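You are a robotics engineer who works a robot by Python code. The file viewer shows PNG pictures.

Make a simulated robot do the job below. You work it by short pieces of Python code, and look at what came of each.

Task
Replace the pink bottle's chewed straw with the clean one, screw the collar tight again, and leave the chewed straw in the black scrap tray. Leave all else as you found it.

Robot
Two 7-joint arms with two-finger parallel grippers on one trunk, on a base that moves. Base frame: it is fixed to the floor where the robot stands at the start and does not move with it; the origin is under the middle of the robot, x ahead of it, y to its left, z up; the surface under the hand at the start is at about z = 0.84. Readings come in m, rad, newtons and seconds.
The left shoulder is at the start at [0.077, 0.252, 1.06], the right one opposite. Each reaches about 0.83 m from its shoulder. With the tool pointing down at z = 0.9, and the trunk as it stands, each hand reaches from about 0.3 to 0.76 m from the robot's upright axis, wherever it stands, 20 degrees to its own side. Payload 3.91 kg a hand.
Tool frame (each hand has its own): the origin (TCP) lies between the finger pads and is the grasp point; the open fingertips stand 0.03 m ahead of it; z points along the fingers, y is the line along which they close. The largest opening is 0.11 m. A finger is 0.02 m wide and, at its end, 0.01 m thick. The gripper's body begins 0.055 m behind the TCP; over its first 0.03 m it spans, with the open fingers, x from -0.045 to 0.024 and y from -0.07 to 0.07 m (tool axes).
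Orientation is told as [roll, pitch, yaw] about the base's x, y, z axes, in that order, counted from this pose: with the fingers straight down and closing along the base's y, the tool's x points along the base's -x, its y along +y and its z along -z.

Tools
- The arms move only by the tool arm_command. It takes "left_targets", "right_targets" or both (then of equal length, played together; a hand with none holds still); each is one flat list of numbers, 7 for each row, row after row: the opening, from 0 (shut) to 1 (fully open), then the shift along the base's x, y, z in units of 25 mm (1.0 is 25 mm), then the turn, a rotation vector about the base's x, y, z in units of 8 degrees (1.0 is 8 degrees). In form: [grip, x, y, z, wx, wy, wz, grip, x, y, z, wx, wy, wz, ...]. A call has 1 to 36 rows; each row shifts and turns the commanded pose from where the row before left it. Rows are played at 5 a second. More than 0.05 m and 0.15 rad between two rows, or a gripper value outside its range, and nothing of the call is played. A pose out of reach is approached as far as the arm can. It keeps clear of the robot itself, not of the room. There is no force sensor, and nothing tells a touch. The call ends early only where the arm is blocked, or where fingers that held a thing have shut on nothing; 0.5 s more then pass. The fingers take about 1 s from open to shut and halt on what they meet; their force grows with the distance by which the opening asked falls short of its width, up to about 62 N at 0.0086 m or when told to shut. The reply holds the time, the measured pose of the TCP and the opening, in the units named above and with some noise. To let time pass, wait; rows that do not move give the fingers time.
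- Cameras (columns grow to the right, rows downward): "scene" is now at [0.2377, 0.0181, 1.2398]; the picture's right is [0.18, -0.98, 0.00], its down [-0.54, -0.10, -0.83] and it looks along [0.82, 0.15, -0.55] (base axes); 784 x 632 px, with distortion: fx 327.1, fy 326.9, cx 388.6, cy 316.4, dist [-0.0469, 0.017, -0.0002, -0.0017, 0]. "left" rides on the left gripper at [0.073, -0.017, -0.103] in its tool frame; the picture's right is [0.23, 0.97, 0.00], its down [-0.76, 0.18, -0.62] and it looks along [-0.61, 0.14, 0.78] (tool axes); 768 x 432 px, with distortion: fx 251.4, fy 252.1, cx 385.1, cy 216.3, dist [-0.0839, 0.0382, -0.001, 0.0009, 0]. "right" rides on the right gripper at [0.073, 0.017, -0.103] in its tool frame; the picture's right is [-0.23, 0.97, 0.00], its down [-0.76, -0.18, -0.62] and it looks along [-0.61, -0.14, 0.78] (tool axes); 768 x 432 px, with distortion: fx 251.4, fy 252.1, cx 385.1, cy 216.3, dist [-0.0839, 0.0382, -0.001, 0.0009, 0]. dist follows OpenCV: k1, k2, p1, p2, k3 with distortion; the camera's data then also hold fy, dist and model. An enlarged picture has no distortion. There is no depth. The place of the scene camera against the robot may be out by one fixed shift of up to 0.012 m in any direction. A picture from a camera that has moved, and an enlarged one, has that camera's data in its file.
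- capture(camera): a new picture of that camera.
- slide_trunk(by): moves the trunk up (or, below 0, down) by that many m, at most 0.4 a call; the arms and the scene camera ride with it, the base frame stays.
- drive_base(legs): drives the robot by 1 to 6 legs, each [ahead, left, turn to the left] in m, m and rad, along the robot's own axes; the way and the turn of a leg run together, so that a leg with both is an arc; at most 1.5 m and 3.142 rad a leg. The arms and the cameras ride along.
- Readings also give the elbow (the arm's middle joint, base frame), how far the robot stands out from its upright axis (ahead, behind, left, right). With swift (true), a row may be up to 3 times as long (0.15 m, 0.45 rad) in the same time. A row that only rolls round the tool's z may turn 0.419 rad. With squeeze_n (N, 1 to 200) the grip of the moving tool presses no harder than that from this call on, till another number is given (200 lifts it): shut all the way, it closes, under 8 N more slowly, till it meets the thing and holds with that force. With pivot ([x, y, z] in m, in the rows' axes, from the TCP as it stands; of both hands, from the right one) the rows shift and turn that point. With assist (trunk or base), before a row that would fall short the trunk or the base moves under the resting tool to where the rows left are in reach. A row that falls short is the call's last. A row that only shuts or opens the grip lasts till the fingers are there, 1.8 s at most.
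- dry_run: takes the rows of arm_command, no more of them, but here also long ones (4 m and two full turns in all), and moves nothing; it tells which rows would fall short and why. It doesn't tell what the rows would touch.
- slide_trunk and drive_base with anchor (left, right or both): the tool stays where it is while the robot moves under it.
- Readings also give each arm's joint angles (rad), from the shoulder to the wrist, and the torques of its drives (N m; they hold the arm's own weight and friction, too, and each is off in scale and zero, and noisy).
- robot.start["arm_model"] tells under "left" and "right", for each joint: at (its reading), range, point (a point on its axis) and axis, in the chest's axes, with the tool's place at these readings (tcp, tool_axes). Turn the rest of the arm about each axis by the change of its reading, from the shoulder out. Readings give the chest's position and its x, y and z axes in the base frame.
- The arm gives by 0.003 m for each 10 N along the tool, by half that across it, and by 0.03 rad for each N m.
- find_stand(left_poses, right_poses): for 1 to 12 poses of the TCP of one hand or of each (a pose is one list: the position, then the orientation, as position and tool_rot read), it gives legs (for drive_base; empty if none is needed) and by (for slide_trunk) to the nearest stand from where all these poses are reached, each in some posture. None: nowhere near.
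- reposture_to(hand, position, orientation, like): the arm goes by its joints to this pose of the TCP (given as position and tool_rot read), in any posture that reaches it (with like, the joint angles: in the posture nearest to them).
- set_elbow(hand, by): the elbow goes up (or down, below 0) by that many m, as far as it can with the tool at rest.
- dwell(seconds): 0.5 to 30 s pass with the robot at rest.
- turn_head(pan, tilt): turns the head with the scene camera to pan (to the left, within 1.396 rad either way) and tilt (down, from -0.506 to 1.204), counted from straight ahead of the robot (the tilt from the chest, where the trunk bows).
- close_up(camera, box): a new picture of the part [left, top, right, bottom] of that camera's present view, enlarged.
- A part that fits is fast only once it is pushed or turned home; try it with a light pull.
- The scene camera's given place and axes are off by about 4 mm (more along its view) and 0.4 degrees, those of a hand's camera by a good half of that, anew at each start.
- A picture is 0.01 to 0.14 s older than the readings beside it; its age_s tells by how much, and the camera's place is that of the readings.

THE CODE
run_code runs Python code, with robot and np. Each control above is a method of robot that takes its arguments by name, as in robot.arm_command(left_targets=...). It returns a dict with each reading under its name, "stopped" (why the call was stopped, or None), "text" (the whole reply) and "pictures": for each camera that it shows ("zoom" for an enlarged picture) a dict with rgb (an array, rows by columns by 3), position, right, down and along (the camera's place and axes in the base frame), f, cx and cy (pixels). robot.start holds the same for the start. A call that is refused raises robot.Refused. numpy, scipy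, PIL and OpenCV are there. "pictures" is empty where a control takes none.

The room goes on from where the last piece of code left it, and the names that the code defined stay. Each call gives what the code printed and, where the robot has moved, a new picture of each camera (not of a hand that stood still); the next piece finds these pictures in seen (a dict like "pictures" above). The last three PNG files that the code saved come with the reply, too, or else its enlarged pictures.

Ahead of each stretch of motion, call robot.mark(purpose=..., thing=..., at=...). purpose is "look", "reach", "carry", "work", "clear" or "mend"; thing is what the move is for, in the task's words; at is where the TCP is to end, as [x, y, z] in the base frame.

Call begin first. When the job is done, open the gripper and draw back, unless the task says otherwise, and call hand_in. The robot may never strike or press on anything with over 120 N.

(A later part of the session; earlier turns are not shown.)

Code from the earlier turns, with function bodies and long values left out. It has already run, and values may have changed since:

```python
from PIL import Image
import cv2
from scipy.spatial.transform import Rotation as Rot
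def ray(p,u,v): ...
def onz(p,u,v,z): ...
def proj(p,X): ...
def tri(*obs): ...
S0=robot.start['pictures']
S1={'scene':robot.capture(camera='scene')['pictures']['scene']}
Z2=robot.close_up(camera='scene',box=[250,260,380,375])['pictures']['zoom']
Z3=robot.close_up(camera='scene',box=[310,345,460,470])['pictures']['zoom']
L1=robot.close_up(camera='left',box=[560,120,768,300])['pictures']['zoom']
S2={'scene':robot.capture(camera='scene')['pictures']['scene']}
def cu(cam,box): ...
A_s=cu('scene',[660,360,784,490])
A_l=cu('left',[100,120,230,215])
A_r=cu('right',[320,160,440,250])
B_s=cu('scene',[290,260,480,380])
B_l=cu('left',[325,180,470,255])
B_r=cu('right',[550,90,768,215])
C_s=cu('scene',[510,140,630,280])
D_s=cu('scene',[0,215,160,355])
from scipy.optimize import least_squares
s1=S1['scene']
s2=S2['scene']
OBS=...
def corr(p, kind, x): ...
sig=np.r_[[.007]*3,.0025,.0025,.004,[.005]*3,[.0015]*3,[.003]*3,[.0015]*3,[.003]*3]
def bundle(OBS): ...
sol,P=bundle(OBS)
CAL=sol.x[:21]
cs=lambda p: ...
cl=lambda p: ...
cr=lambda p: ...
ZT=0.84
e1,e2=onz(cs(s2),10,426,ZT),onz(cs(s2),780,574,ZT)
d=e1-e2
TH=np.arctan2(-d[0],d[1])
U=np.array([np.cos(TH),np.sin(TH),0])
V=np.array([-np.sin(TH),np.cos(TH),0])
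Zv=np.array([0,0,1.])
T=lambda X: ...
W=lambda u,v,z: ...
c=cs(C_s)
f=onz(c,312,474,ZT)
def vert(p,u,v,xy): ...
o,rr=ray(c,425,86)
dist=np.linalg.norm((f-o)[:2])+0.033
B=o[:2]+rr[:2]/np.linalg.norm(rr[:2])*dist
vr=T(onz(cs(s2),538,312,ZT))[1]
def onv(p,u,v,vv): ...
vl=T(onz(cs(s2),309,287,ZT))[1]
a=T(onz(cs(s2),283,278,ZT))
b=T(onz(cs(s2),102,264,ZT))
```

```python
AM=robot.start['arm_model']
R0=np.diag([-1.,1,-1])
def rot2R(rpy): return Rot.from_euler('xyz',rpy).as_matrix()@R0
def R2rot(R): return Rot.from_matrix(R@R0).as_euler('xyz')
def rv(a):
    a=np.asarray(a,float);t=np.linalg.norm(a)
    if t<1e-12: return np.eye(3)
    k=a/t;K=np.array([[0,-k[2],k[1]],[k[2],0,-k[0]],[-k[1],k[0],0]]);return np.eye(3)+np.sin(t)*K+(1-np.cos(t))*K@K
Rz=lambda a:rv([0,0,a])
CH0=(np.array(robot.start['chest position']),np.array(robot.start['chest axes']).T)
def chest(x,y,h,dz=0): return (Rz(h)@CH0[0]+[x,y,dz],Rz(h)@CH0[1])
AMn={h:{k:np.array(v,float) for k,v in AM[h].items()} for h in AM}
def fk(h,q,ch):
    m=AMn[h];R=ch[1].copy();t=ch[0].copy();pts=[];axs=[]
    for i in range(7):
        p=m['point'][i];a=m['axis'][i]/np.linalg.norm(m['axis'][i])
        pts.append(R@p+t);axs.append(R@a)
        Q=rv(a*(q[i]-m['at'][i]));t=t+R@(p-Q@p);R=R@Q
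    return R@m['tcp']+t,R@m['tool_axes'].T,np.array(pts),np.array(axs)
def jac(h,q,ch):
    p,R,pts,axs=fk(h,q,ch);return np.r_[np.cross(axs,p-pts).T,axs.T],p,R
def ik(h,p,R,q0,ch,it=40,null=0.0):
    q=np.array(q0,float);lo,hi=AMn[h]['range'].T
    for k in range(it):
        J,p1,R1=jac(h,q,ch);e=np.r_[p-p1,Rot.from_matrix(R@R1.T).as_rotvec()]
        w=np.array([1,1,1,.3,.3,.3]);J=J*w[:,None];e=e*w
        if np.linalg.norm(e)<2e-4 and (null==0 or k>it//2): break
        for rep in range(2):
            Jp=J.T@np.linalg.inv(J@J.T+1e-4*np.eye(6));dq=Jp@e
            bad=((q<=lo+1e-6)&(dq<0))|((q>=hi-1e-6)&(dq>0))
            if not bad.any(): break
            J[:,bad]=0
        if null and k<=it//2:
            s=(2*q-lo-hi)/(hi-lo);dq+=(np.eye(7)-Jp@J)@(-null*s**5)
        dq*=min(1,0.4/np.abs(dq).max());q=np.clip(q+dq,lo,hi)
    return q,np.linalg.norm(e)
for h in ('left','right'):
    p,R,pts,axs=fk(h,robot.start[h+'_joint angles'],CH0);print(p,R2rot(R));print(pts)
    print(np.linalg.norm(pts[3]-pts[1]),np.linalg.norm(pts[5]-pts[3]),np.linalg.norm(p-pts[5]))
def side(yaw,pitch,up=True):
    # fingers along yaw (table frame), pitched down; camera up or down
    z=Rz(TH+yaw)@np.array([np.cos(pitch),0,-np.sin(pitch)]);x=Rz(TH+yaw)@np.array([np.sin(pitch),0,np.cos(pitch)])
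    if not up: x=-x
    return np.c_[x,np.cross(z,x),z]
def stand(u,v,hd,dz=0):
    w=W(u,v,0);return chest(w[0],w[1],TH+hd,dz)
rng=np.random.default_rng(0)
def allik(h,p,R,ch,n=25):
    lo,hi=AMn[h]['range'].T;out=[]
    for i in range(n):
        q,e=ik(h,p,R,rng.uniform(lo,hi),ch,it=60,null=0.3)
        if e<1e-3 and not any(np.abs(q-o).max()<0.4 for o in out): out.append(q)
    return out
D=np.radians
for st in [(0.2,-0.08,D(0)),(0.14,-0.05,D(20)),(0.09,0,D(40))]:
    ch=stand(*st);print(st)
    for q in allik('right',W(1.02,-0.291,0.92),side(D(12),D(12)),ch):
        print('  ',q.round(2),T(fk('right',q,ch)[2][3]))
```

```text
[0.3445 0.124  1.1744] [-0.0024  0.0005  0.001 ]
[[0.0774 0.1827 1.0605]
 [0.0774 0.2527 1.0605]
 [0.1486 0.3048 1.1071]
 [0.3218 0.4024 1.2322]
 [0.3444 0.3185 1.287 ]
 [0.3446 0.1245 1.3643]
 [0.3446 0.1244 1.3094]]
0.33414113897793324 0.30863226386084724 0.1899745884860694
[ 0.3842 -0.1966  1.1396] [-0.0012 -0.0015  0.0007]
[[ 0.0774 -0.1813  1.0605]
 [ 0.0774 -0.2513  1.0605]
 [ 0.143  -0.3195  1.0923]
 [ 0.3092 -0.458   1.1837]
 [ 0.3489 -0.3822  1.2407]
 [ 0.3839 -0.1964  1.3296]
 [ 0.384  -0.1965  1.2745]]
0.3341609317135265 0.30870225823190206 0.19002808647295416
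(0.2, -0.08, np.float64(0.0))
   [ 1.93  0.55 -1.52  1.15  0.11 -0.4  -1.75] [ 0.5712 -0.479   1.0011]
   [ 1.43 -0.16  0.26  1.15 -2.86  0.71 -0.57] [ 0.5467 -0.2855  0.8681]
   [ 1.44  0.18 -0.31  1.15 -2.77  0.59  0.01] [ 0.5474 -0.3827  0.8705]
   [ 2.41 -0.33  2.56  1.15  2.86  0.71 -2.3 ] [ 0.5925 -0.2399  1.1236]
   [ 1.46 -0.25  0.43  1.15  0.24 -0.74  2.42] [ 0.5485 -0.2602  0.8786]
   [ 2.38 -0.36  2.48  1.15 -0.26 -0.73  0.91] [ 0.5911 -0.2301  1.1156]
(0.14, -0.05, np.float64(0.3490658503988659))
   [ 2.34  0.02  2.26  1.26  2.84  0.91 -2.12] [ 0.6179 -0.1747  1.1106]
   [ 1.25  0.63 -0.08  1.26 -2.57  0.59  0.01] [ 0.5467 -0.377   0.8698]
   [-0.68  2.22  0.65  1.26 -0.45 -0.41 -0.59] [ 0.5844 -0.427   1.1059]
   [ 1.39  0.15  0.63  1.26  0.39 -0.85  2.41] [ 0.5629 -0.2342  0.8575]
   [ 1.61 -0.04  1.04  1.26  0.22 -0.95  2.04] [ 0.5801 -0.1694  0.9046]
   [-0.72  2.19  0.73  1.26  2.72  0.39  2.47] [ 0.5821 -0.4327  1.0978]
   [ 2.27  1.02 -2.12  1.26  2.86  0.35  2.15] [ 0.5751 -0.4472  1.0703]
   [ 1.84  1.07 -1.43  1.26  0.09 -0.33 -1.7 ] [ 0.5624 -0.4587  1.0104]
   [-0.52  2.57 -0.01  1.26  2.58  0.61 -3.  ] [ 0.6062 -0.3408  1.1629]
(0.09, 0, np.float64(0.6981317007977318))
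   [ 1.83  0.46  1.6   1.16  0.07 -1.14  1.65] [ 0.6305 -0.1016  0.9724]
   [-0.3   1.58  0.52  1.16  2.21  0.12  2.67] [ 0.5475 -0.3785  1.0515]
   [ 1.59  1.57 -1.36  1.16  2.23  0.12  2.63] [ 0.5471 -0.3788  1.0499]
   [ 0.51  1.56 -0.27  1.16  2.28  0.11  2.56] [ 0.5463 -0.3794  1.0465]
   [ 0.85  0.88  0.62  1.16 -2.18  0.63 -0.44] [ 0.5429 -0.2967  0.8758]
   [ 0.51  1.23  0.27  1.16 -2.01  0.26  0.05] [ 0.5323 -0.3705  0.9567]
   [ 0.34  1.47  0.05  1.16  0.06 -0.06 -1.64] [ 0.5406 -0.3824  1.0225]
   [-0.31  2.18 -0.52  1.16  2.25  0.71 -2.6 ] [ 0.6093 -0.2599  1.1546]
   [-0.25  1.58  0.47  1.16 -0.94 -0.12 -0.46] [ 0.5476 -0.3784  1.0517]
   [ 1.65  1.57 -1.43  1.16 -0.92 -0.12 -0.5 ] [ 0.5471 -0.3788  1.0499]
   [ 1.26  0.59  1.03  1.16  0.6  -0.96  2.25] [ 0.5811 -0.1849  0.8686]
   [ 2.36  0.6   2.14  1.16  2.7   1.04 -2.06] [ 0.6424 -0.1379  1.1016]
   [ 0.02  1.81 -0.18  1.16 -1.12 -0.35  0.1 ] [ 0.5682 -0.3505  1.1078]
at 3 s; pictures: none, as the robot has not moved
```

```python
def circ(c,r,n=72,ax=None):
    a=np.linspace(0,2*np.pi,n+1);M=np.eye(3) if ax is None else ax
    return np.array(c)+r*(np.outer(np.cos(a),M[:,0])+np.outer(np.sin(a),M[:,1]))
def overlay(p,curves,name,scale=1):
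    im=np.ascontiguousarray(p['rgb']).copy()
    if scale!=1: im=cv2.resize(im,None,fx=scale,fy=scale,interpolation=cv2.INTER_CUBIC)
    for C in curves:
        uv=(proj(p,C)+.5)*scale-.5
        cv2.polylines(im,[np.round(uv*16).astype(np.int32)],False,(0,255,0),1,cv2.LINE_AA,4)
    Image.fromarray(im).save(name)
c=cs(C_s)
overlay(c,[circ([*B,.84],.032),circ([*B,.954],.033),circ([*B,.974],.0315),circ([*B,.9968],.0315),circ([*B,1.0244],.0065)],'o1.png')
lid=onz(c,345,562,0.856);print('lid',T(lid),vert(c,358,502,lid[:2]))
lid=onz(c,345,562,0.865);print('lid',T(lid),vert(c,358,502,lid[:2]))
for n,o in dict(blue=[(cs(s2),394,408),(cl(S0['left']),368,134),(cr(S0['right']),645,60)],yel=[(cs(s2),277,398),(cl(S0['left']),457,130)]).items(): X,e=tri(*o);print(n,T(X),e)
def down(yaw): return Rz(TH+yaw)@R0
ST=(0.12,0.06,D(25));ch=stand(*ST)
qL=np.array(robot.start['left_joint angles']);qR=np.array(robot.start['right_joint angles'])
def show(h,n,p,R,q0):
    q,e=ik(h,p,R,q0,ch,it=80);pts=fk(h,q,ch)[2];print(n,round(e,4),q.round(2),'elbow',T(pts[3]).round(3),'wrist',T(pts[5]).round(3));return q
q=qL
q=show('left','collar',W(.42,.44,1.007),down(D(25)),q)
q=show('left','park',W(.42,.57,.874),down(D(25)),q)
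for yaw in (-20,-45,-70):
  for up in (True,False): show('left',f'side{yaw}{up}',W(.42,.44,1.01),side(D(yaw),D(12),up),q)
q=show('left','tray',W(.6,.3,.89),down(D(0)),q)
q=show('left','stand',W(.528,.54,1.03),down(D(25)),q)
q=show('left','standup',W(.528,.54,1.19),down(D(25)),q)
q=show('left','bottleup',W(.42,.44,1.19),down(D(25)),q)
q=np.array([1.84,1.07,-1.43,1.26,0.09,-0.33,-1.7])
q=show('right','grasp',W(1.008,-.293,.925),side(D(12),D(8)),q)
q=show('right','pre',W(.75,-.348,1.0),side(D(12),D(8)),q)
q=show('right','c1',W(.68,-.3,1.0),side(D(35),D(8)),q)
q=show('right','c2',W(.62,-.1,1.0),side(D(60),D(8)),q)
q=show('right','c3',W(.55,.15,1.0),side(D(70),D(8)),q)
q=show('right','work',W(.415,.43,.925),side(D(70),D(8)),q)
```

```text
lid [ 0.8675 -0.2796  0.856 ] (array([ 0.9102, -0.0535,  0.8865]), array(0.0047))
lid [ 0.8516 -0.2731  0.865 ] (array([ 0.8932, -0.0512,  0.8947]), array(0.0046))
blue [0.4291 0.0059 0.9056] [0.0037, 0.0018, 0.0022]
yel [0.4253 0.141  0.9006] [0.0009, 0.0009]
collar 0.0001 [ 2.33  0.87 -1.36  2.06  1.86 -1.82  1.24] elbow [0.194 0.633 1.113] wrist [0.42  0.44  1.197]
park 0.0 [ 2.06  1.1  -1.47  1.91  1.55 -1.62  0.81] elbow [0.123 0.653 1.051] wrist [0.42  0.57  1.064]
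side-20True 0.0105 [ 0.44  1.92 -0.08  2.51  2.23  0.23  2.58] elbow [-0.01   0.624  1.169] wrist [0.253 0.513 1.049]
side-20False 0.0105 [ 1.95  1.57 -1.43  2.51  0.89 -0.23  0.66] elbow [-0.031  0.636  1.059] wrist [0.253 0.514 1.049]
side-45True 0.0 [ 1.83  1.51 -1.3   2.28  2.68 -0.5   1.95] elbow [-0.012  0.642  1.054] wrist [0.289 0.571 1.049]
side-45False 0.0 [ 1.91  1.51 -1.38  2.28  2.69 -0.49 -1.2 ] elbow [-0.012  0.642  1.055] wrist [0.289 0.571 1.05 ]
side-70True 0.0 [ 1.87  1.31 -1.3   1.99  2.81 -1.02  1.75] elbow [0.05  0.654 1.039] wrist [0.356 0.615 1.05 ]
side-70False 0.0 [ 1.82  1.31 -1.24  1.98  2.8  -1.03 -1.38] elbow [0.051 0.653 1.035] wrist [0.357 0.615 1.05 ]
tray 0.0 [ 2.12  0.22 -1.49  1.46  1.54 -1.65  0.8 ] elbow [0.366 0.5   1.057] wrist [0.6  0.3  1.08]
stand 0.0 [ 2.32  0.7  -1.37  1.44  1.68 -1.9   0.78] elbow [0.245 0.608 1.117] wrist [0.528 0.54  1.22 ]
standup 0.0 [ 2.77  0.5  -1.71  1.01  1.97 -2.01  0.56] elbow [0.253 0.547 1.24 ] wrist [0.528 0.54  1.38 ]
bottleup 0.0001 [ 2.9   0.71 -1.61  1.65  2.21 -1.96  1.06] elbow [0.18  0.582 1.247] wrist [0.42 0.44 1.38]
grasp 0.0 [ 1.47  1.28 -1.    1.12 -0.3  -0.03 -1.4 ] elbow [ 0.522 -0.374  0.999] wrist [ 0.824 -0.332  0.951]
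pre 0.0 [ 1.36  2.21 -1.33  2.1  -1.1  -0.45 -0.23] elbow [ 0.309 -0.444  1.188] wrist [ 0.566 -0.387  1.027]
c1 0.0 [ 1.42  2.32 -1.45  2.15 -2.1  -0.58  0.58] elbow [ 0.271 -0.439  1.198] wrist [ 0.526 -0.408  1.027]
c2 0.0001 [ 1.41  2.13 -1.25  2.48 -2.11 -0.38  0.46] elbow [ 0.325 -0.45   1.168] wrist [ 0.526 -0.263  1.027]
c3 0.0324 [ 1.62  1.07 -1.17  2.51 -2.86  0.62  1.1 ] elbow [ 0.564 -0.318  0.98 ] wrist [ 0.519 -0.016  1.021]
work 0.0647 [ 0.54 -0.4  -0.69  1.96 -2.86  0.76 -0.53] elbow [0.249 0.006 0.761] wrist [0.4   0.229 0.912]
at 3 s; pictures: o1.png
```

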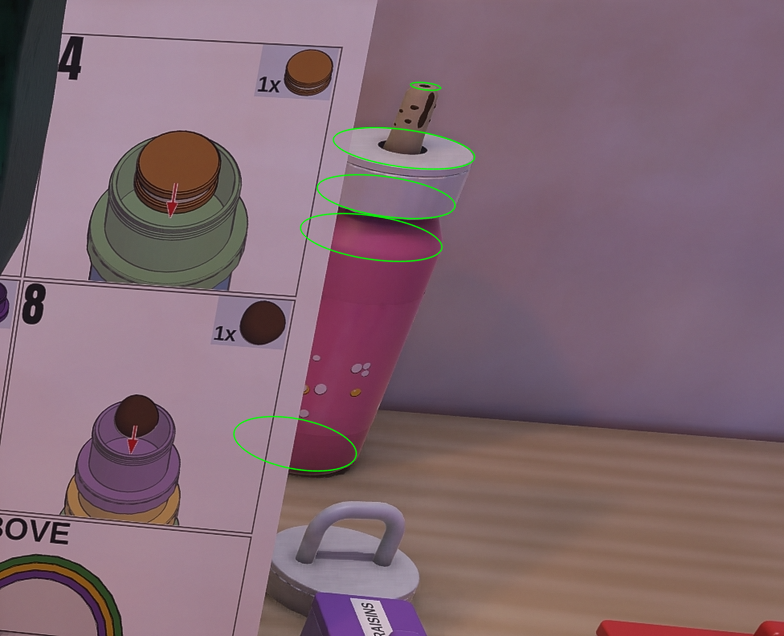

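```python
Image.fromarray(s1['rgb'][380:632,0:360]).resize((1080,756),Image.BICUBIC).point(lambda x:min(255,int(255*(x/255)**0.7))).save('o1.png')
ST=(0.12,0.09,D(25));ch=stand(*ST)
def ikel(h,p,R,q0,ch,ez):
    lo,hi=AMn[h]['range'].T
    def f(q):
        p1,R1,pts,_=fk(h,q,ch);return np.r_[p1-p,.3*Rot.from_matrix(R@R1.T).as_rotvec(),0.03*(pts[3][2]-ez),1e-5*(q-q0)]
    s=least_squares(f,np.clip(q0,lo+1e-4,hi-1e-4),bounds=(lo,hi));return s.x,np.linalg.norm(s.fun[:6])
q0=np.array([1.84,1.07,-1.43,1.26,0.09,-0.33,-1.7])
for n,p,R in [('pre',W(.80,-.345,1.0),side(D(15),D(8))),('grasp',W(1.008,-.293,.925),side(D(12),D(8))),('c1',W(.72,-.31,1.02),side(D(30),D(8))),('c2',W(.65,-.1,1.02),side(D(65),D(8))),('c3',W(.56,.2,1.02),side(D(80),D(8))),('work',W(.41,.45,.925),side(D(70),D(8)))]:
    for ez in (1.0,1.06,1.12):
        q,e=ikel('right',p,R,q0,ch,ez);pts=fk('right',q,ch)[2];print(n,round(e,4),q.round(2),T(pts[3]).round(3),T(pts[5]).round(3))
```

```text
pre 0.0 [ 2.53  2.08 -1.86  1.85 -1.59  0.24 -0.15] [ 0.313 -0.433  1.   ] [ 0.618 -0.394  1.027]
pre 0.0 [ 2.12  2.04 -1.66  1.85 -1.12  0.04 -0.48] [ 0.315 -0.439  1.06 ] [ 0.618 -0.394  1.027]
pre 0.0 [ 1.68  2.05 -1.44  1.85  1.55  0.18 -3.  ] [ 0.327 -0.432  1.12 ] [ 0.618 -0.394  1.026]
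grasp 0.0 [ 1.45  1.29 -0.97  1.05 -0.01  0.06 -1.69] [ 0.519 -0.346  1.   ] [ 0.824 -0.332  0.951]
grasp 0.0 [ 2.28  1.29 -2.19  1.05  1.53  0.26 -2.83] [ 0.535 -0.339  1.06 ] [ 0.824 -0.332  0.951]
grasp 0.0 [ 2.49  1.22 -2.57  1.05  1.69  0.37 -2.82] [ 0.544 -0.328  1.082] [ 0.824 -0.332  0.952]
c1 0.0 [ 2.44  2.25 -1.72  2.   -0.86  0.45 -0.84] [ 0.253 -0.431  1.   ] [ 0.557 -0.404  1.046]
c1 0.0 [ 2.13  2.24 -1.61  2.   -0.32  0.34 -1.29] [ 0.25  -0.436  1.06 ] [ 0.557 -0.404  1.046]
c1 0.0 [ 1.81  2.24 -1.5   2.    0.4   0.34 -1.93] [ 0.258 -0.432  1.12 ] [ 0.557 -0.404  1.046]
c2 0.0 [ 2.53  2.08 -1.86  2.29 -0.66  0.56 -1.01] [ 0.312 -0.433  1.   ] [ 0.571 -0.271  1.046]
c2 0.0 [ 2.13  2.05 -1.62  2.29 -0.26  0.47 -1.38] [ 0.312 -0.439  1.06 ] [ 0.57  -0.271  1.046]
c2 0.0 [ 1.72  2.07 -1.36  2.29  0.23  0.46 -1.84] [ 0.319 -0.433  1.12 ] [ 0.57  -0.271  1.046]
c3 0.0 [ 1.73  1.08 -1.19  2.5   0.53 -0.51 -2.2 ] [ 0.57  -0.288  1.   ] [0.527 0.015 1.046]
c3 0.0 [ 2.15  1.11 -1.64  2.5   0.2  -0.44 -1.78] [ 0.575 -0.29   1.06 ] [0.527 0.015 1.046]
c3 0.0 [ 2.54  1.06 -2.07  2.5  -0.19 -0.43 -1.3 ] [ 0.574 -0.282  1.12 ] [0.527 0.015 1.046]
work 0.0 [ 1.97 -0.04 -1.8   2.   -0.14 -1.28 -1.47] [0.574 0.071 1.   ] [0.346 0.273 0.951]
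work 0.0 [ 2.17 -0.1  -1.94  2.   -0.08 -1.3  -1.25] [0.568 0.089 1.06 ] [0.346 0.273 0.951]
work 0.0 [ 2.37 -0.19 -2.07  2.   -0.01 -1.31 -1.01] [0.546 0.109 1.12 ] [0.346 0.273 0.951]
at 3 s; pictures: o1.png
```

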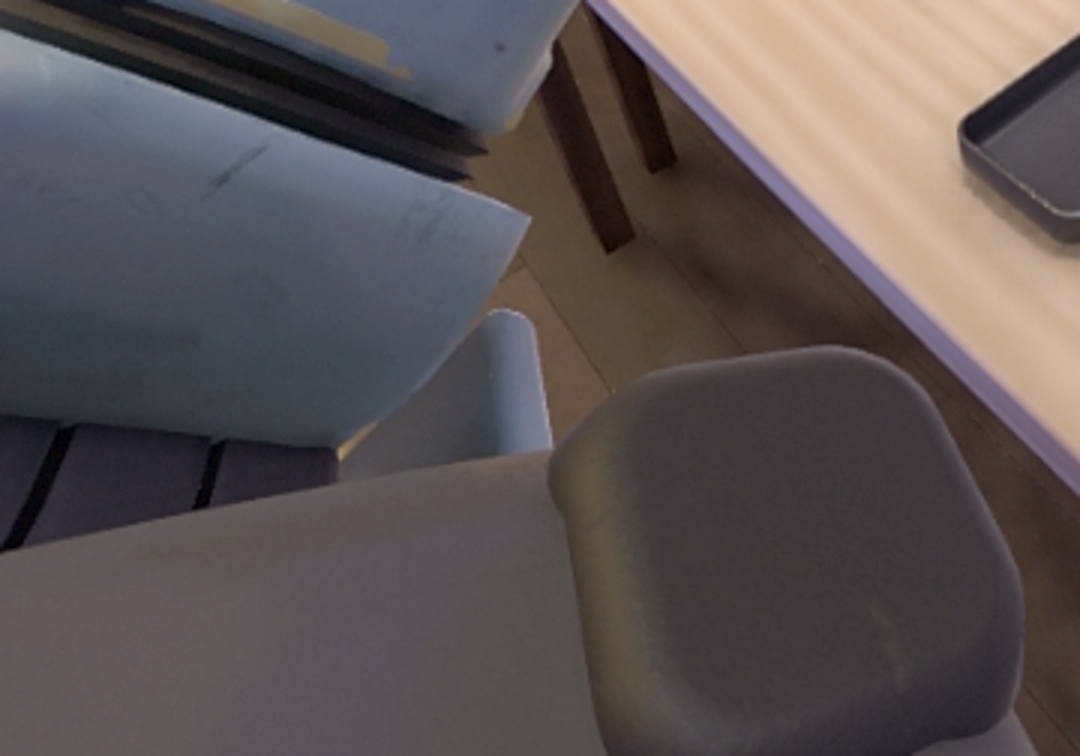

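```python
LOG=[];ST8=dict(robot.start)
def upd(r,verbose=True):
    global ST8
    LOG.append({k:v for k,v in r.items() if k!='pictures'})
    for k,v in r.items(): ST8[k]=v
    if verbose:
        print('t',r.get('t'),'stopped:',r['stopped'])
        for l in r['text'].split('\n'):
            if not any(l.startswith(k+':') for k in robot.start): print('  >>',l)
        for h in ('left','right'):
            print(' ',h,'T',T(np.array(r[h+'_position'])),'rot',np.array(r[h+'_tool_rot']),'w',r[h+'_gripper_width'],'elbow',T(np.array(r[h+'_elbow'])).round(3))
            print('     q',np.array(r[h+'_joint angles']),'tq',np.array(r[h+'_joint torques']))
        print('  base',r['robot x, y, heading'],'chest',r['chest position'],'head',r['head pan, tilt'])
    return r
def pose(h): return np.array(ST8[h+'_position']),rot2R(ST8[h+'_tool_rot'])
def CH(): return np.array(ST8['chest position']),np.array(ST8['chest axes']).T
robot.mark(purpose='reach',thing='pink bottle',at=[1.05,-0.036,0.925])
r=upd(robot.drive_base(legs=[[0.13,0.08,0.684]]))
print(r['text']);print(T(np.r_[r['robot x, y, heading'][:2],0]))
```

```text
t 5.2 stopped: None
  left T [0.3774 0.3468 1.1731] rot [0.001 0.    0.689] w 0.1101 elbow [0.24  0.592 1.229]
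     q [ 2.716  0.55  -1.239  1.888  2.292 -1.948  1.571] tq [12.96 -0.4   5.3  -4.39  0.01 -0.04  0.1 ]
  right T [0.5505 0.0749 1.1385] rot [ 0.    -0.001  0.688] w 0.1101 elbow [ 0.594 -0.192  1.182]
     q [ 2.587  0.752 -1.232  1.941 -0.979  2.011 -1.759] tq [13.33 -1.53  6.11 -2.4   0.04  0.04 -0.02]
  base [0.0959, 0.1138, 0.686] chest [0.1406, 0.1554, 1.0699] head [0.419, 0.719]
t: 5.2
left_position: [0.2808, 0.4288, 1.1731]
left_tool_rot: [0.001, 0.0, 0.689]
left_gripper_width: 0.1101
left_joint angles: [2.716, 0.55, -1.239, 1.888, 2.292, -1.948, 1.571]
left_joint torques: [12.96, -0.4, 5.3, -4.39, 0.01, -0.04, 0.1]
left_elbow: [0.0878, 0.6326, 1.2288]
right_position: [0.5153, 0.2077, 1.1385]
right_tool_rot: [0.0, -0.001, 0.688]
right_gripper_width: 0.1101
right_joint angles: [2.587, 0.752, -1.232, 1.941, -0.979, 2.011, -1.759]
right_joint torques: [13.33, -1.53, 6.11, -2.4, 0.04, 0.04, -0.02]
right_elbow: [0.623, -0.0404, 1.1821]
trunk travel left (down, up): [-0.322, 0.192]
robot x, y, heading: [0.0959, 0.1138, 0.686]
stands out: [0.429, 0.312, 0.471, 0.531]
chest position: [0.1406, 0.1554, 1.0699]
chest axes: [[0.6524, 0.5362, -0.5357], [-0.6348, 0.7727, 0.0004], [0.4141, 0.3398, 0.8444]]
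head pan, tilt: [0.419, 0.719]
[0.1209 0.0868 0.    ]
at 5 s; pictures: scene, right, left
```

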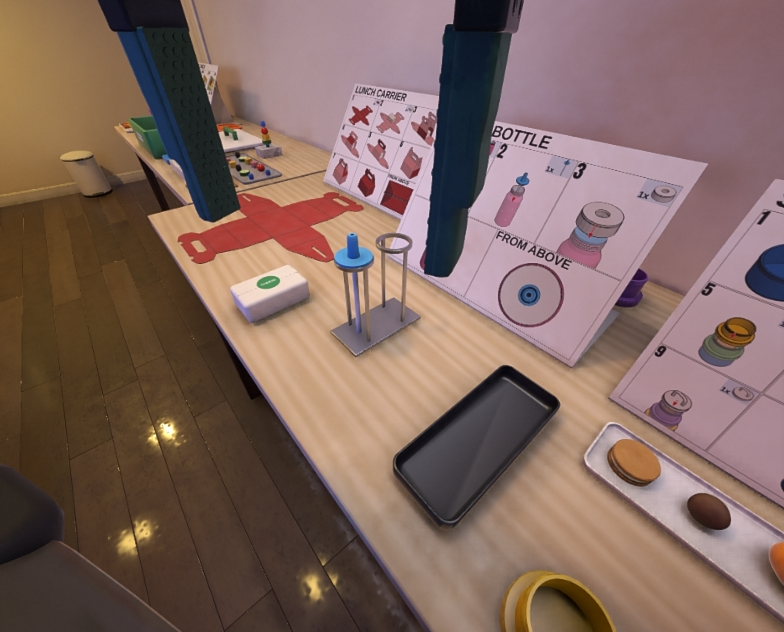

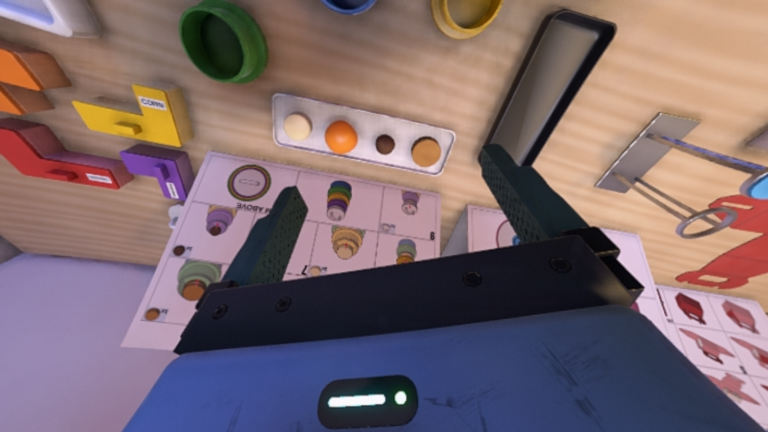

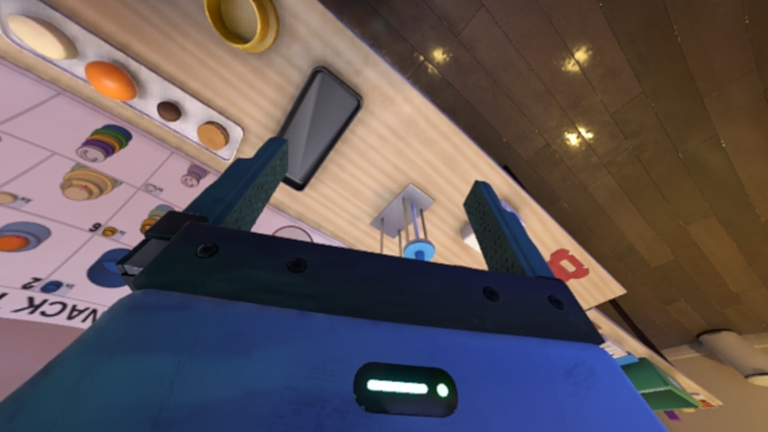

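```python
S3={k:robot.capture(camera=k)['pictures'][k] for k in ('scene','left','right')}
HEAD=0.688
def cu(cam,box):
    p=robot.close_up(camera=cam,box=[int(b) for b in box])['pictures']['zoom'];p['heading']=HEAD;return p
S3['scene']['heading']=HEAD
F_s=cu('scene',[310,225,440,360]);F_l=cu('left',[350,178,470,268]);F_r=cu('right',[590,105,768,245])
```

```text
at 5 s; pictures: 036_zoom.png, 037_zoom.png, 038_zoom.png
```

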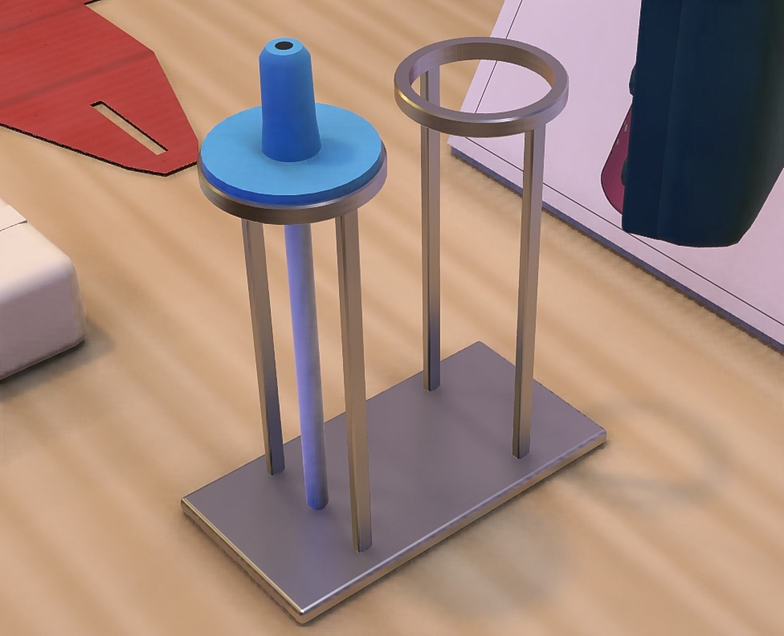

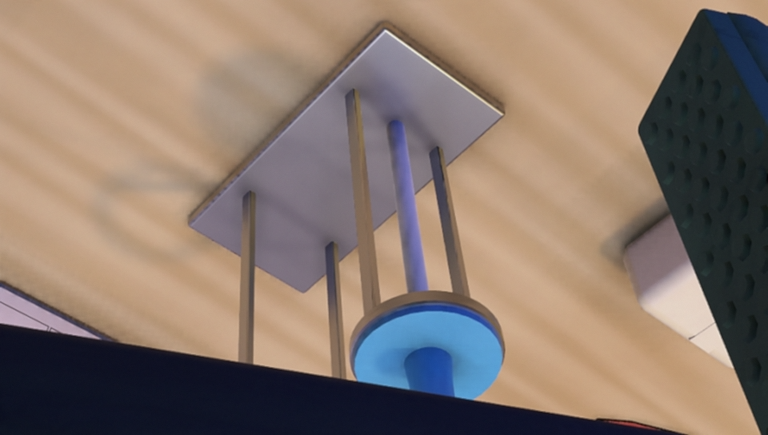

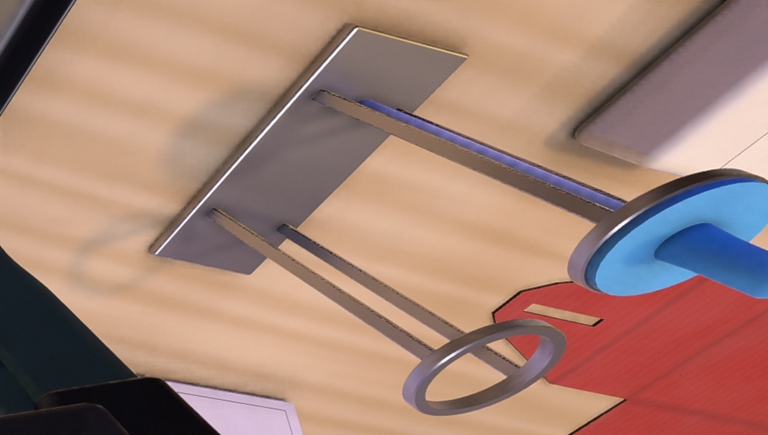

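```python
G_s=cu('scene',[580,370,784,560]);G_l=cu('left',[70,50,260,190]);G_r=cu('right',[290,95,470,205])
```

```text
at 5 s; pictures: 039_zoom.png, 040_zoom.png, 041_zoom.png
```

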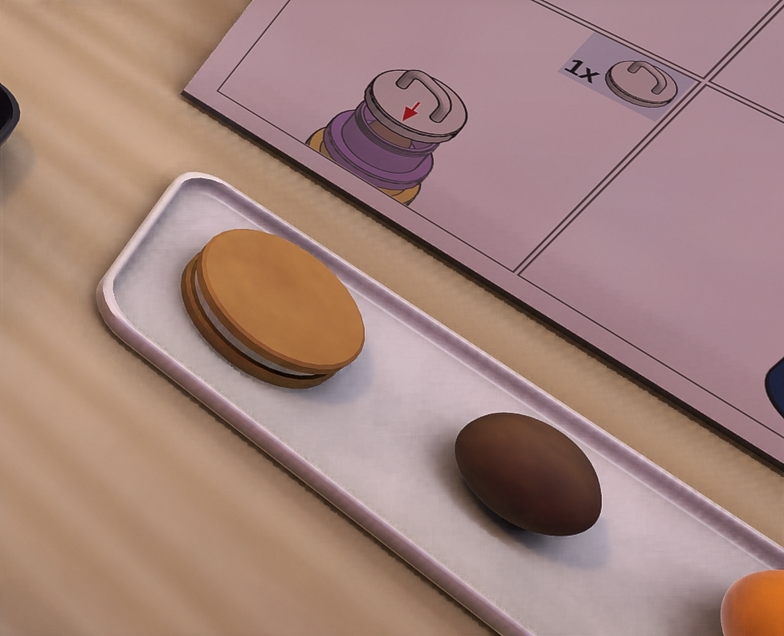

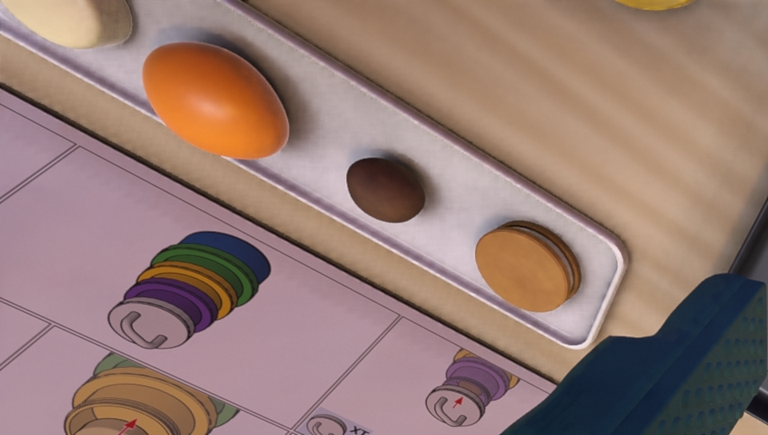

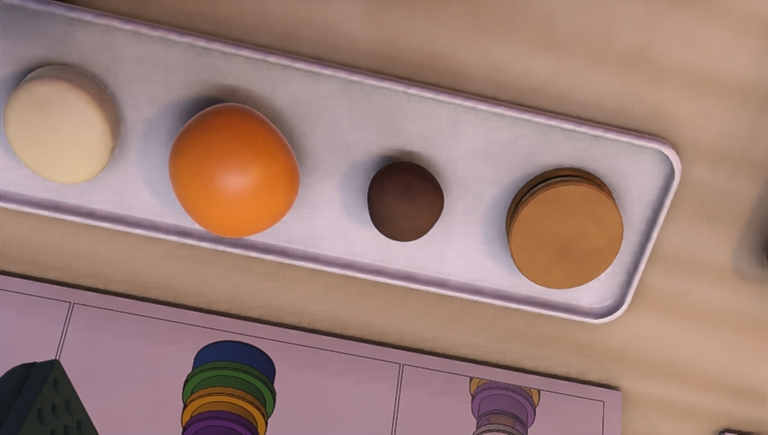

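```python
OBS['p1']+=[('s',F_s,182,499),('l',F_l,503,114),('r',F_r,467,56)]
OBS['p2']+=[('s',F_s,303,613),('l',F_l,386,29),('r',F_r,356,27)]
OBS['p3']+=[('s',F_s,606,430),('l',F_l,190,224),('r',F_r,154,254)]
OBS['p4']=[('s',F_s,480,341),('l',F_l,304,292),('r',F_r,250,274),('s',Z2,451,375),('s',D_s,567,343)]
OBS['spout']+=[('s',F_s,284.5,45.5)]
OBS['ring2']+=[('s',F_s,482,80),('r',F_r,489,371)]
OBS['choc']+=[('s',G_s,528,474),('l',G_l,386,190),('r',G_r,406,201)]
OBS['orange']+=[('l',G_l,216,101),('r',G_r,234,170)]
OBS['cookie']+=[('s',G_s,283,295),('l',G_l,521,270),('r',G_r,566.5,235)]
OBS['sheetc']+=[('s',G_s,218,91),('r',G_r,604,401)]
OBS['sheetd']+=[('s',G_s,517,273),('l',G_l,400,316),('r',G_r,401,364)]
sol,P=bundle(OBS);CAL=sol.x[:21]
print(sol.cost,len(sol.fun),CAL.reshape(-1,3))
for k in P: print(k,T(P[k]))
print(sol.fun[21:].round(1))
c=cs(F_s);sp=P['spout']
for n,uv in dict(discL=(202,150),discR=(383,148),base=(292,146),baseR=(320,148),topR=(310,60),end=(317,505),tubeR=(325,450)).items(): print(n,vert(c,*uv,sp[:2]))
c=cs(C_s);f=onz(c,312,474,ZT);print('bottle front',T(f))
```

```text
101.58291165137604 153 [[ 0.0024 -0.0002 -0.0066]
 [ 0.0033  0.001   0.0057]
 [-0.0016 -0.0003 -0.0048]
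 [ 0.001   0.0014  0.0016]
 [-0.0021  0.0015 -0.0027]
 [-0.0023 -0.0011 -0.0018]
 [-0.0018 -0.0007 -0.0004]]
ice_near [ 0.463  -0.375   0.8746]
ice_far [ 0.5487 -0.4188  0.8737]
choc [0.6339 0.0914 0.857 ]
orange [0.6335 0.0215 0.8638]
cookie [0.6339 0.1608 0.8594]
sheetc [0.7176 0.2086 0.8482]
sheetd [0.7171 0.1074 0.8484]
spout [0.5277 0.5404 1.02  ]
ring2 [0.5994 0.5406 0.9851]
p1 [0.4949 0.5758 0.8439]
p2 [0.4951 0.5056 0.844 ]
p3 [0.633  0.5055 0.8437]
p4 [0.6331 0.5758 0.8439]
[-1.7  0.9 -1.6 -2.4  0.8  3.6 -1.3  0.7 -1.2 -1.6  0.4  2.5 -1.1 -0.1 -0.3 -2.1 -0.1  0.7  1.2 -1.2  0.8  1.6 -0.8 -1.9 -1.2  0.  -1.3 -2.   0.2  1.7 -0.3
  0.6  0.5 -0.1 -1.5  0.8 -0.1 -1.6  1.   3.3  0.5  1.8  1.3  2.7 -0.7 -1.  -1.   0.4 -0.6 -1.2  0.3  1.6 -0.1 -1.  -0.7 -1.  -0.7  0.4 -1.3 -1.3  0.5  1.9
  1.1  0.1  1.6  1.7  0.5 -1.3  0.   0.  -0.4 -0.8 -0.3  0.5  0.6 -1.  -0.7 -0.8  0.4  0.9  0.7  0.3 -0.2 -2.  -0.8 -2.3  1.  -0.4  0.7 -0.6  1.5 -0.3  1.7
 -0.1  2.3  1.6  0.1 -2.4 -0.5 -0.  -0.1  0.1 -0.6 -0.5  1.2 -0.2  0.6  1.5 -1.1 -2.2  0.1  0.3 -0.2  0.8 -1.   0.5  1.1  0.8  0.2  2.2 -0.4 -1.8  0.9  0.
  0.5  1.6 -0.1 -1.8  0.6 -0.1 -0.2  0.4]
discL (array([0.3543, 0.6604, 0.9898]), array(0.0256))
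discR (array([0.4024, 0.6432, 0.987 ]), array(-0.0256))
base (array([0.3787, 0.6535, 0.9884]), array(0.0003))
baseR (array([0.3861, 0.6507, 0.9873]), array(-0.0076))
topR (array([0.385 , 0.6511, 1.0149]), array(-0.0064))
end (array([0.3779, 0.6538, 0.8464]), array(0.0012))
tubeR (array([0.3817, 0.6524, 0.8716]), array(-0.0029))
bottle front [ 0.9835 -0.291   0.84  ]
at 5 s; pictures: none, as the robot has not moved
```

```python
def corr(p,kind,x):
    i={'s':3,'l':9,'r':15}[kind]
    M=np.c_[p['right'],p['down'],p['along']]
    q=dict(p)
    pos=np.array(p['position'])+M@x[i:i+3]
    if kind=='s': pos=pos+Rz(p.get('heading',0.))@x[:3]
    M2=M@rv(x[i+3:i+6])
    if 'heading' not in p:
        Q=Rz(x[23]);pos=Q@pos+[x[21],x[22],0];M2=Q@M2
    q['position']=pos;q['right'],q['down'],q['along']=M2.T
    return q
sig=np.r_[[.007]*3,.0025,.0025,.004,[.005]*3,[.0015]*3,[.003]*3,[.0015]*3,[.003]*3,.01,.01,.02]
def bundle(OBS):
    names=list(OBS);N=len(sig)
    X0=np.array([tri(*[(p,u,v) for k,p,u,v in OBS[n]])[0] for n in names])
    def res(z):
        x=z[:N];X=z[N:].reshape(-1,3);o=[x/sig]
        for n,P in zip(names,X):
            for k,p,u,v in OBS[n]:
                q=corr(p,k,x);o.append((proj(q,P)[0]-[u,v])/max(1.0,p['f']*0.001))
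        return np.concatenate(o)
    sol=least_squares(res,np.r_[np.zeros(N),X0.ravel()],x_scale=0.01)
    return sol,dict(zip(names,sol.x[N:].reshape(-1,3)))
sol,P=bundle(OBS);CAL=sol.x[:24]
print(sol.cost,len(sol.fun),CAL.reshape(-1,3))
for k in P: print(k,T(P[k]))
c=cs(F_s);sp=P['spout']
for n,uv in dict(discL=(202,150),discR=(383,148),base=(292,146),baseR=(320,148),topR=(310,60),end=(317,505),tubeR=(325,450)).items(): print(n,vert(c,*uv,sp[:2]))
print('table',vert(c,303,624,P['p2'][:2]),vert(c,606,441,P['p3'][:2]))
c=cs(C_s);f=onz(c,312,474,ZT);print('bottle front',T(f))
o,rr=ray(c,425,86);B=o[:2]+rr[:2]/np.linalg.norm(rr[:2])*(np.linalg.norm((f-o)[:2])+0.030);print('B',B,T(np.r_[B,0]))
for uv in [(390,462),(445,524),(563,398),(506,362)]: print('black',T(onz(cs(S3['scene']),*uv,0.86)))
```

```text
100.82567059032054 156 [[ 0.0037 -0.0003 -0.0071]
 [ 0.003   0.0011  0.0048]
 [-0.0004 -0.     -0.0048]
 [ 0.0008  0.0015  0.0017]
 [-0.0035  0.0013 -0.0024]
 [-0.0017 -0.001  -0.0017]
 [-0.0026 -0.0007  0.0004]
 [-0.001   0.0019 -0.0015]]
ice_near [ 0.462  -0.3729  0.8758]
ice_far [ 0.5475 -0.4168  0.8749]
choc [0.6337 0.0921 0.8583]
orange [0.6332 0.0224 0.865 ]
cookie [0.6337 0.1612 0.8607]
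sheetc [0.7174 0.2089 0.8494]
sheetd [0.7168 0.1079 0.8496]
spout [0.5278 0.5397 1.0211]
ring2 [0.5996 0.5402 0.9861]
p1 [0.4954 0.5753 0.8452]
p2 [0.4956 0.5053 0.8453]
p3 [0.6332 0.5051 0.8451]
p4 [0.6333 0.5753 0.8453]
discL (array([0.3547, 0.6597, 0.9909]), array(0.0255))
discR (array([0.4026, 0.6426, 0.9881]), array(-0.0255))
base (array([0.379 , 0.6528, 0.9895]), array(0.0003))
baseR (array([0.3863, 0.65  , 0.9884]), array(-0.0076))
topR (array([0.3852, 0.6505, 1.016 ]), array(-0.0064))
end (array([0.3782, 0.6531, 0.8481]), array(0.0011))
tubeR (array([0.382 , 0.6517, 0.8732]), array(-0.003))
table (array([0.3556, 0.6117, 0.8399]), array(0.0009)) (array([0.4897, 0.6453, 0.8402]), array(0.0003))
bottle front [ 0.9852 -0.2913  0.84  ]
B [ 1.0577 -0.0297] [ 1.018  -0.2883  0.    ]
black [0.4223 0.3427 0.86  ]
black [0.4226 0.2614 0.86  ]
black [0.6477 0.2582 0.86  ]
black [0.6433 0.3436 0.86  ]
at 5 s; pictures: none, as the robot has not moved
```

```python
from scipy.interpolate import CubicSpline,PchipInterpolator
from scipy.spatial.transform import Slerp
def dense(way,blend=0.35,n=40):
    # polyline of (p,R) with rounded corners
    def lerp(a,b,t): return (a[0]+(b[0]-a[0])*t, rv(t*Rot.from_matrix(b[1]@a[1].T).as_rotvec())@a[1])
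    out=[way[0]];cur=way[0]
    bl=blend if hasattr(blend,'__len__') else [blend]*len(way)
    for i in range(1,len(way)-1):
        a=lerp(way[i],way[i-1],bl[i-1]);b=lerp(way[i],way[i+1],bl[i-1])
        out+=[lerp(cur,a,t) for t in np.linspace(0,1,n)[1:]]
        out+=[lerp(lerp(a,way[i],t),lerp(way[i],b,t),t) for t in np.linspace(0,1,n)[1:]];cur=b
    out+=[lerp(cur,way[-1],t) for t in np.linspace(0,1,n)[1:]]
    return out
def sample(path,v=0.035,w=0.11,n=None,ramp=(2,3)):
    ps=np.array([p for p,R in path]);Rs=Rot.from_matrix([R for p,R in path])
    ds=np.maximum(np.linalg.norm(np.diff(ps,axis=0),axis=1)/v,(Rs[1:]*Rs[:-1].inv()).magnitude()/w)+1e-9
    s=np.r_[0,np.cumsum(ds)]
    def prof(n):
        k=np.arange(n);return np.minimum(1,np.minimum((k+1)/(ramp[0]+1),(n-k)/(ramp[1]+1)))
    if n is None:
        n=1
        while prof(n).sum()<s[-1]: n+=1
    pr=prof(n);t=np.clip(np.r_[0,np.cumsum(pr)]/pr.sum()*s[-1],0,s[-1])
    P_=np.array([np.interp(t,s,ps[:,i]) for i in range(3)]).T;R_=Slerp(s,Rs)(t).as_matrix()
    return list(zip(P_,R_))
def rows(sm,g0,g1=None):
    n=len(sm)-1;g=np.linspace(g0,g0 if g1 is None else g1,n+1)[1:] if np.isscalar(g0) else g0;o=[]
    for i in range(n):
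        o+=[float(g[i]),*((sm[i+1][0]-sm[i][0])/0.025),*(Rot.from_matrix(sm[i+1][1]@sm[i][1].T).as_rotvec()/D(8))]
    return [float(x) for x in o]
def sim(h,sm,q=None,every=1,ch=None):
    q=np.array(ST8[h+'_joint angles']) if q is None else q;ch=CH() if ch is None else ch
    for i,(p,R) in enumerate(sm):
        q,e=ik(h,p,R,q,ch)
        if i%every==0 or i==len(sm)-1: print(i,T(p).round(3),T(R[:,2]).round(2),round(e,4),q.round(2),'el',T(fk(h,q,ch)[2][3]).round(3))
    return q
ch=CH()
BOT=np.r_[B,0.925];RG=side(D(14),D(8))
pre=W(0.80,-0.345,0.985)
qp,e=ikel('right',W(.70,-.35,1.03),side(D(18),D(14)),np.array([2.12,2.04,-1.66,1.85,0,0.2,-1.6]),ch,1.1);print(qp,e)
q0=np.array(ST8['right_joint angles'])
for t in np.linspace(0,1,9):
    p,R,pts,_=fk('right',q0+(qp-q0)*t,ch);print(T(p).round(3),T(R[:,2]).round(2),T(R[:,0]).round(2))
p0,R0r=pose('right')
print(Rot.from_matrix(RG@R0r.T).as_rotvec())
```

```text
[ 1.9561  2.3513 -1.4731  2.0706 -0.72    0.2175 -0.7802] 4.382845593141566e-09
[0.551 0.075 1.138] [ 0.  0. -1.] [-0.9  -0.43 -0.  ]
[0.577 0.063 1.112] [-0.15  0.23 -0.96] [-0.98 -0.15  0.12]
[0.605 0.046 1.092] [-0.21  0.47 -0.86] [-0.95  0.12  0.3 ]
[0.638 0.019 1.075] [-0.15  0.68 -0.72] [-0.8   0.35  0.49]
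[ 0.672 -0.023  1.06 ] [ 0.02  0.81 -0.58] [-0.55  0.49  0.67]
[ 0.703 -0.083  1.046] [ 0.25  0.85 -0.46] [-0.27  0.52  0.81]
[ 0.722 -0.16   1.034] [ 0.52  0.77 -0.37] [-0.    0.43  0.9 ]
[ 0.723 -0.251  1.027] [ 0.75  0.58 -0.3 ] [0.17 0.27 0.95]
[ 0.7  -0.35  1.03] [ 0.92  0.3  -0.24] [0.23 0.07 0.97]
[-1.6374 -1.0967  2.254 ]
at 5 s; pictures: none, as the robot has not moved
```

```python
way=[pose('right')]+[fk('right',q0+(qp-q0)*t,ch)[:2] for t in (0.25,0.5,0.75)]+[(W(.715,-.35,1.025),side(D(20),D(13))),(W(.82,-.338,.975),RG)]
way=[(p,Rot.from_matrix(R).as_matrix()) for p,R in way]
sm=sample(dense(way,0.5),v=0.04,w=0.145);print(len(sm)-1)
sim('right',sm,every=3)
rw=rows(sm,1)
print(robot.dry_run(right_targets=rw[:36*7])['text'])
```

```text
28
0 [0.551 0.075 1.138] [ 0.  0. -1.] 0.0 [ 2.59  0.75 -1.24  1.94 -0.97  2.01 -1.76] el [ 0.594 -0.194  1.183]
3 [0.569 0.065 1.123] [-0.11  0.15 -0.98] 0.0 [ 2.53  0.88 -1.23  1.95 -0.96  1.88 -1.66] el [ 0.59  -0.231  1.157]
6 [0.597 0.048 1.1  ] [-0.19  0.39 -0.9 ] 0.0 [ 2.42  1.09 -1.23  1.96 -0.94  1.67 -1.54] el [ 0.57  -0.287  1.119]
9 [0.628 0.022 1.081] [-0.17  0.62 -0.77] 0.0 [ 2.32  1.3  -1.24  1.99 -0.91  1.44 -1.42] el [ 0.532 -0.34   1.09 ]
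12 [ 0.661 -0.016  1.066] [-0.03  0.78 -0.63] 0.0 [ 2.23  1.51 -1.27  2.01 -0.86  1.2  -1.31] el [ 0.481 -0.383  1.073]
15 [ 0.689 -0.071  1.051] [ 0.19  0.85 -0.49] 0.0 [ 2.18  1.72 -1.33  2.03 -0.81  0.96 -1.21] el [ 0.419 -0.416  1.065]
18 [ 0.712 -0.144  1.039] [ 0.45  0.8  -0.39] 0.0 [ 2.14  1.93 -1.41  2.05 -0.78  0.73 -1.09] el [ 0.353 -0.434  1.063]
21 [ 0.719 -0.236  1.031] [ 0.71  0.64 -0.29] 0.0 [ 2.12  2.13 -1.48  2.05 -0.76  0.51 -0.97] el [ 0.287 -0.439  1.064]
24 [ 0.736 -0.334  1.016] [ 0.91  0.36 -0.21] 0.0 [ 2.06  2.22 -1.55  1.99 -0.76  0.23 -0.83] el [ 0.257 -0.436  1.073]
27 [ 0.811 -0.339  0.979] [ 0.96  0.25 -0.15] 0.0 [ 2.11  2.   -1.71  1.83 -0.77 -0.02 -0.83] el [ 0.329 -0.437  1.057]
28 [ 0.82  -0.338  0.975] [ 0.96  0.24 -0.14] 0.0 [ 2.14  1.98 -1.74  1.81 -0.78 -0.04 -0.83] el [ 0.338 -0.436  1.053]
every row is in reach
at 5 s; pictures: scene
```

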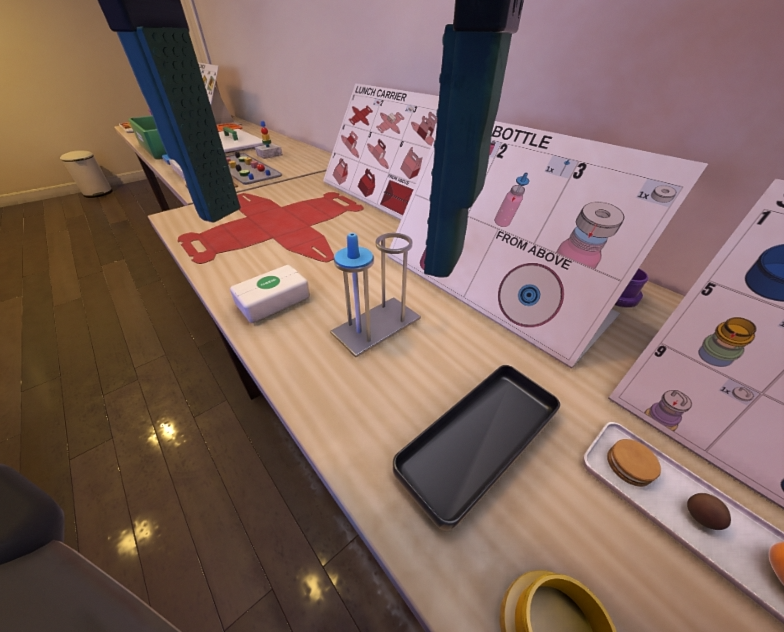

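```python
robot.mark(purpose='reach',thing='pink bottle',at=list(map(float,BOT-0.012*RG[:,2])))
r=upd(robot.arm_command(right_targets=rw))
print('err',pose('right')[0]-sm[-1][0],Rot.from_matrix(pose('right')[1]@sm[-1][1].T).as_rotvec())
def cap(cam):
    p=robot.capture(camera=cam)['pictures'][cam];p['heading']=HEAD;return p
H0=cap('right');print(proj(cr(H0),[[*B,.84],[*B,1.024]]))
```

```text
t 11.2 stopped: None
  >> right joints allow a turn about the tool's z of: [6.283, -2.967]
  left T [0.3788 0.3481 1.1731] rot [-0.001  0.     0.689] w 0.1101 elbow [0.241 0.592 1.229]
     q [ 2.716  0.55  -1.241  1.89   2.292 -1.948  1.571] tq [12.62 -0.27  5.5  -4.32  0.04  0.05  0.09]
  right T [ 0.8205 -0.3398  0.9765] rot [-0.011  1.429 -2.654] w 0.1101 elbow [ 0.337 -0.435  1.05 ]
     q [ 2.159  1.977 -1.756  1.799 -0.806 -0.024 -0.806] tq [ 2.1  -0.91  8.7   1.11  0.01 -0.66 -0.08]
  base [0.0961, 0.1141, 0.686] chest [0.1397, 0.1548, 1.0711] head [0.419, 0.719]
err [ 0.0009 -0.0016  0.0015] [0.0003 0.0026 0.0062]
[[403.0409 173.7816]
 [369.0665  25.6104]]
at 11 s; pictures: scene, right
```

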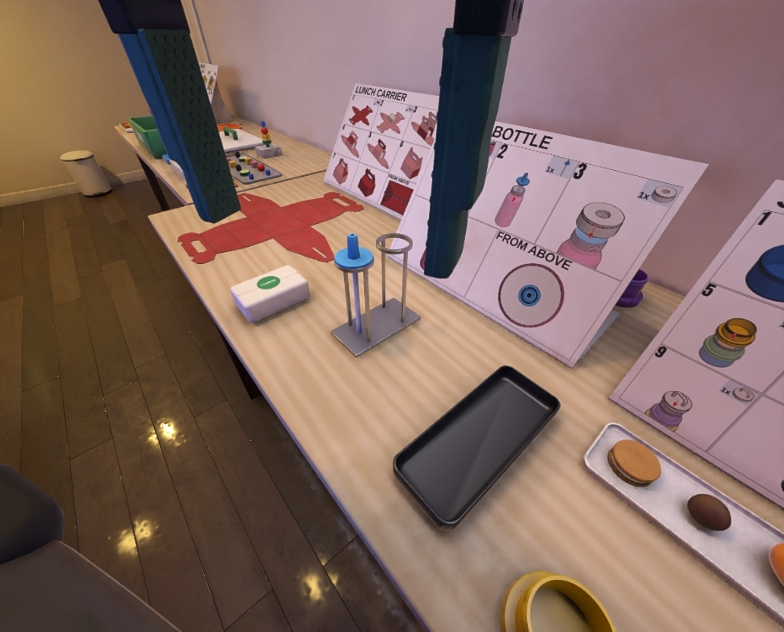

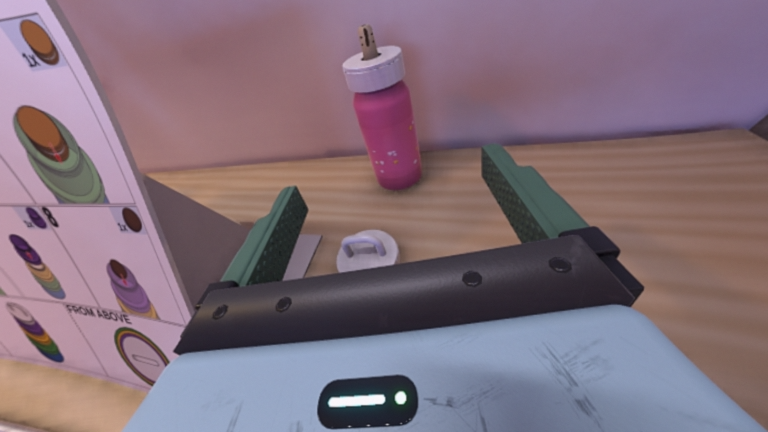

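```python
H1=cu('right',[315,15,435,105]);H2=cu('right',[330,140,450,280]);H3=cu('right',[330,15,450,200])
```

```text
at 11 s; pictures: 047_zoom.png, 048_zoom.png, 049_zoom.png
```

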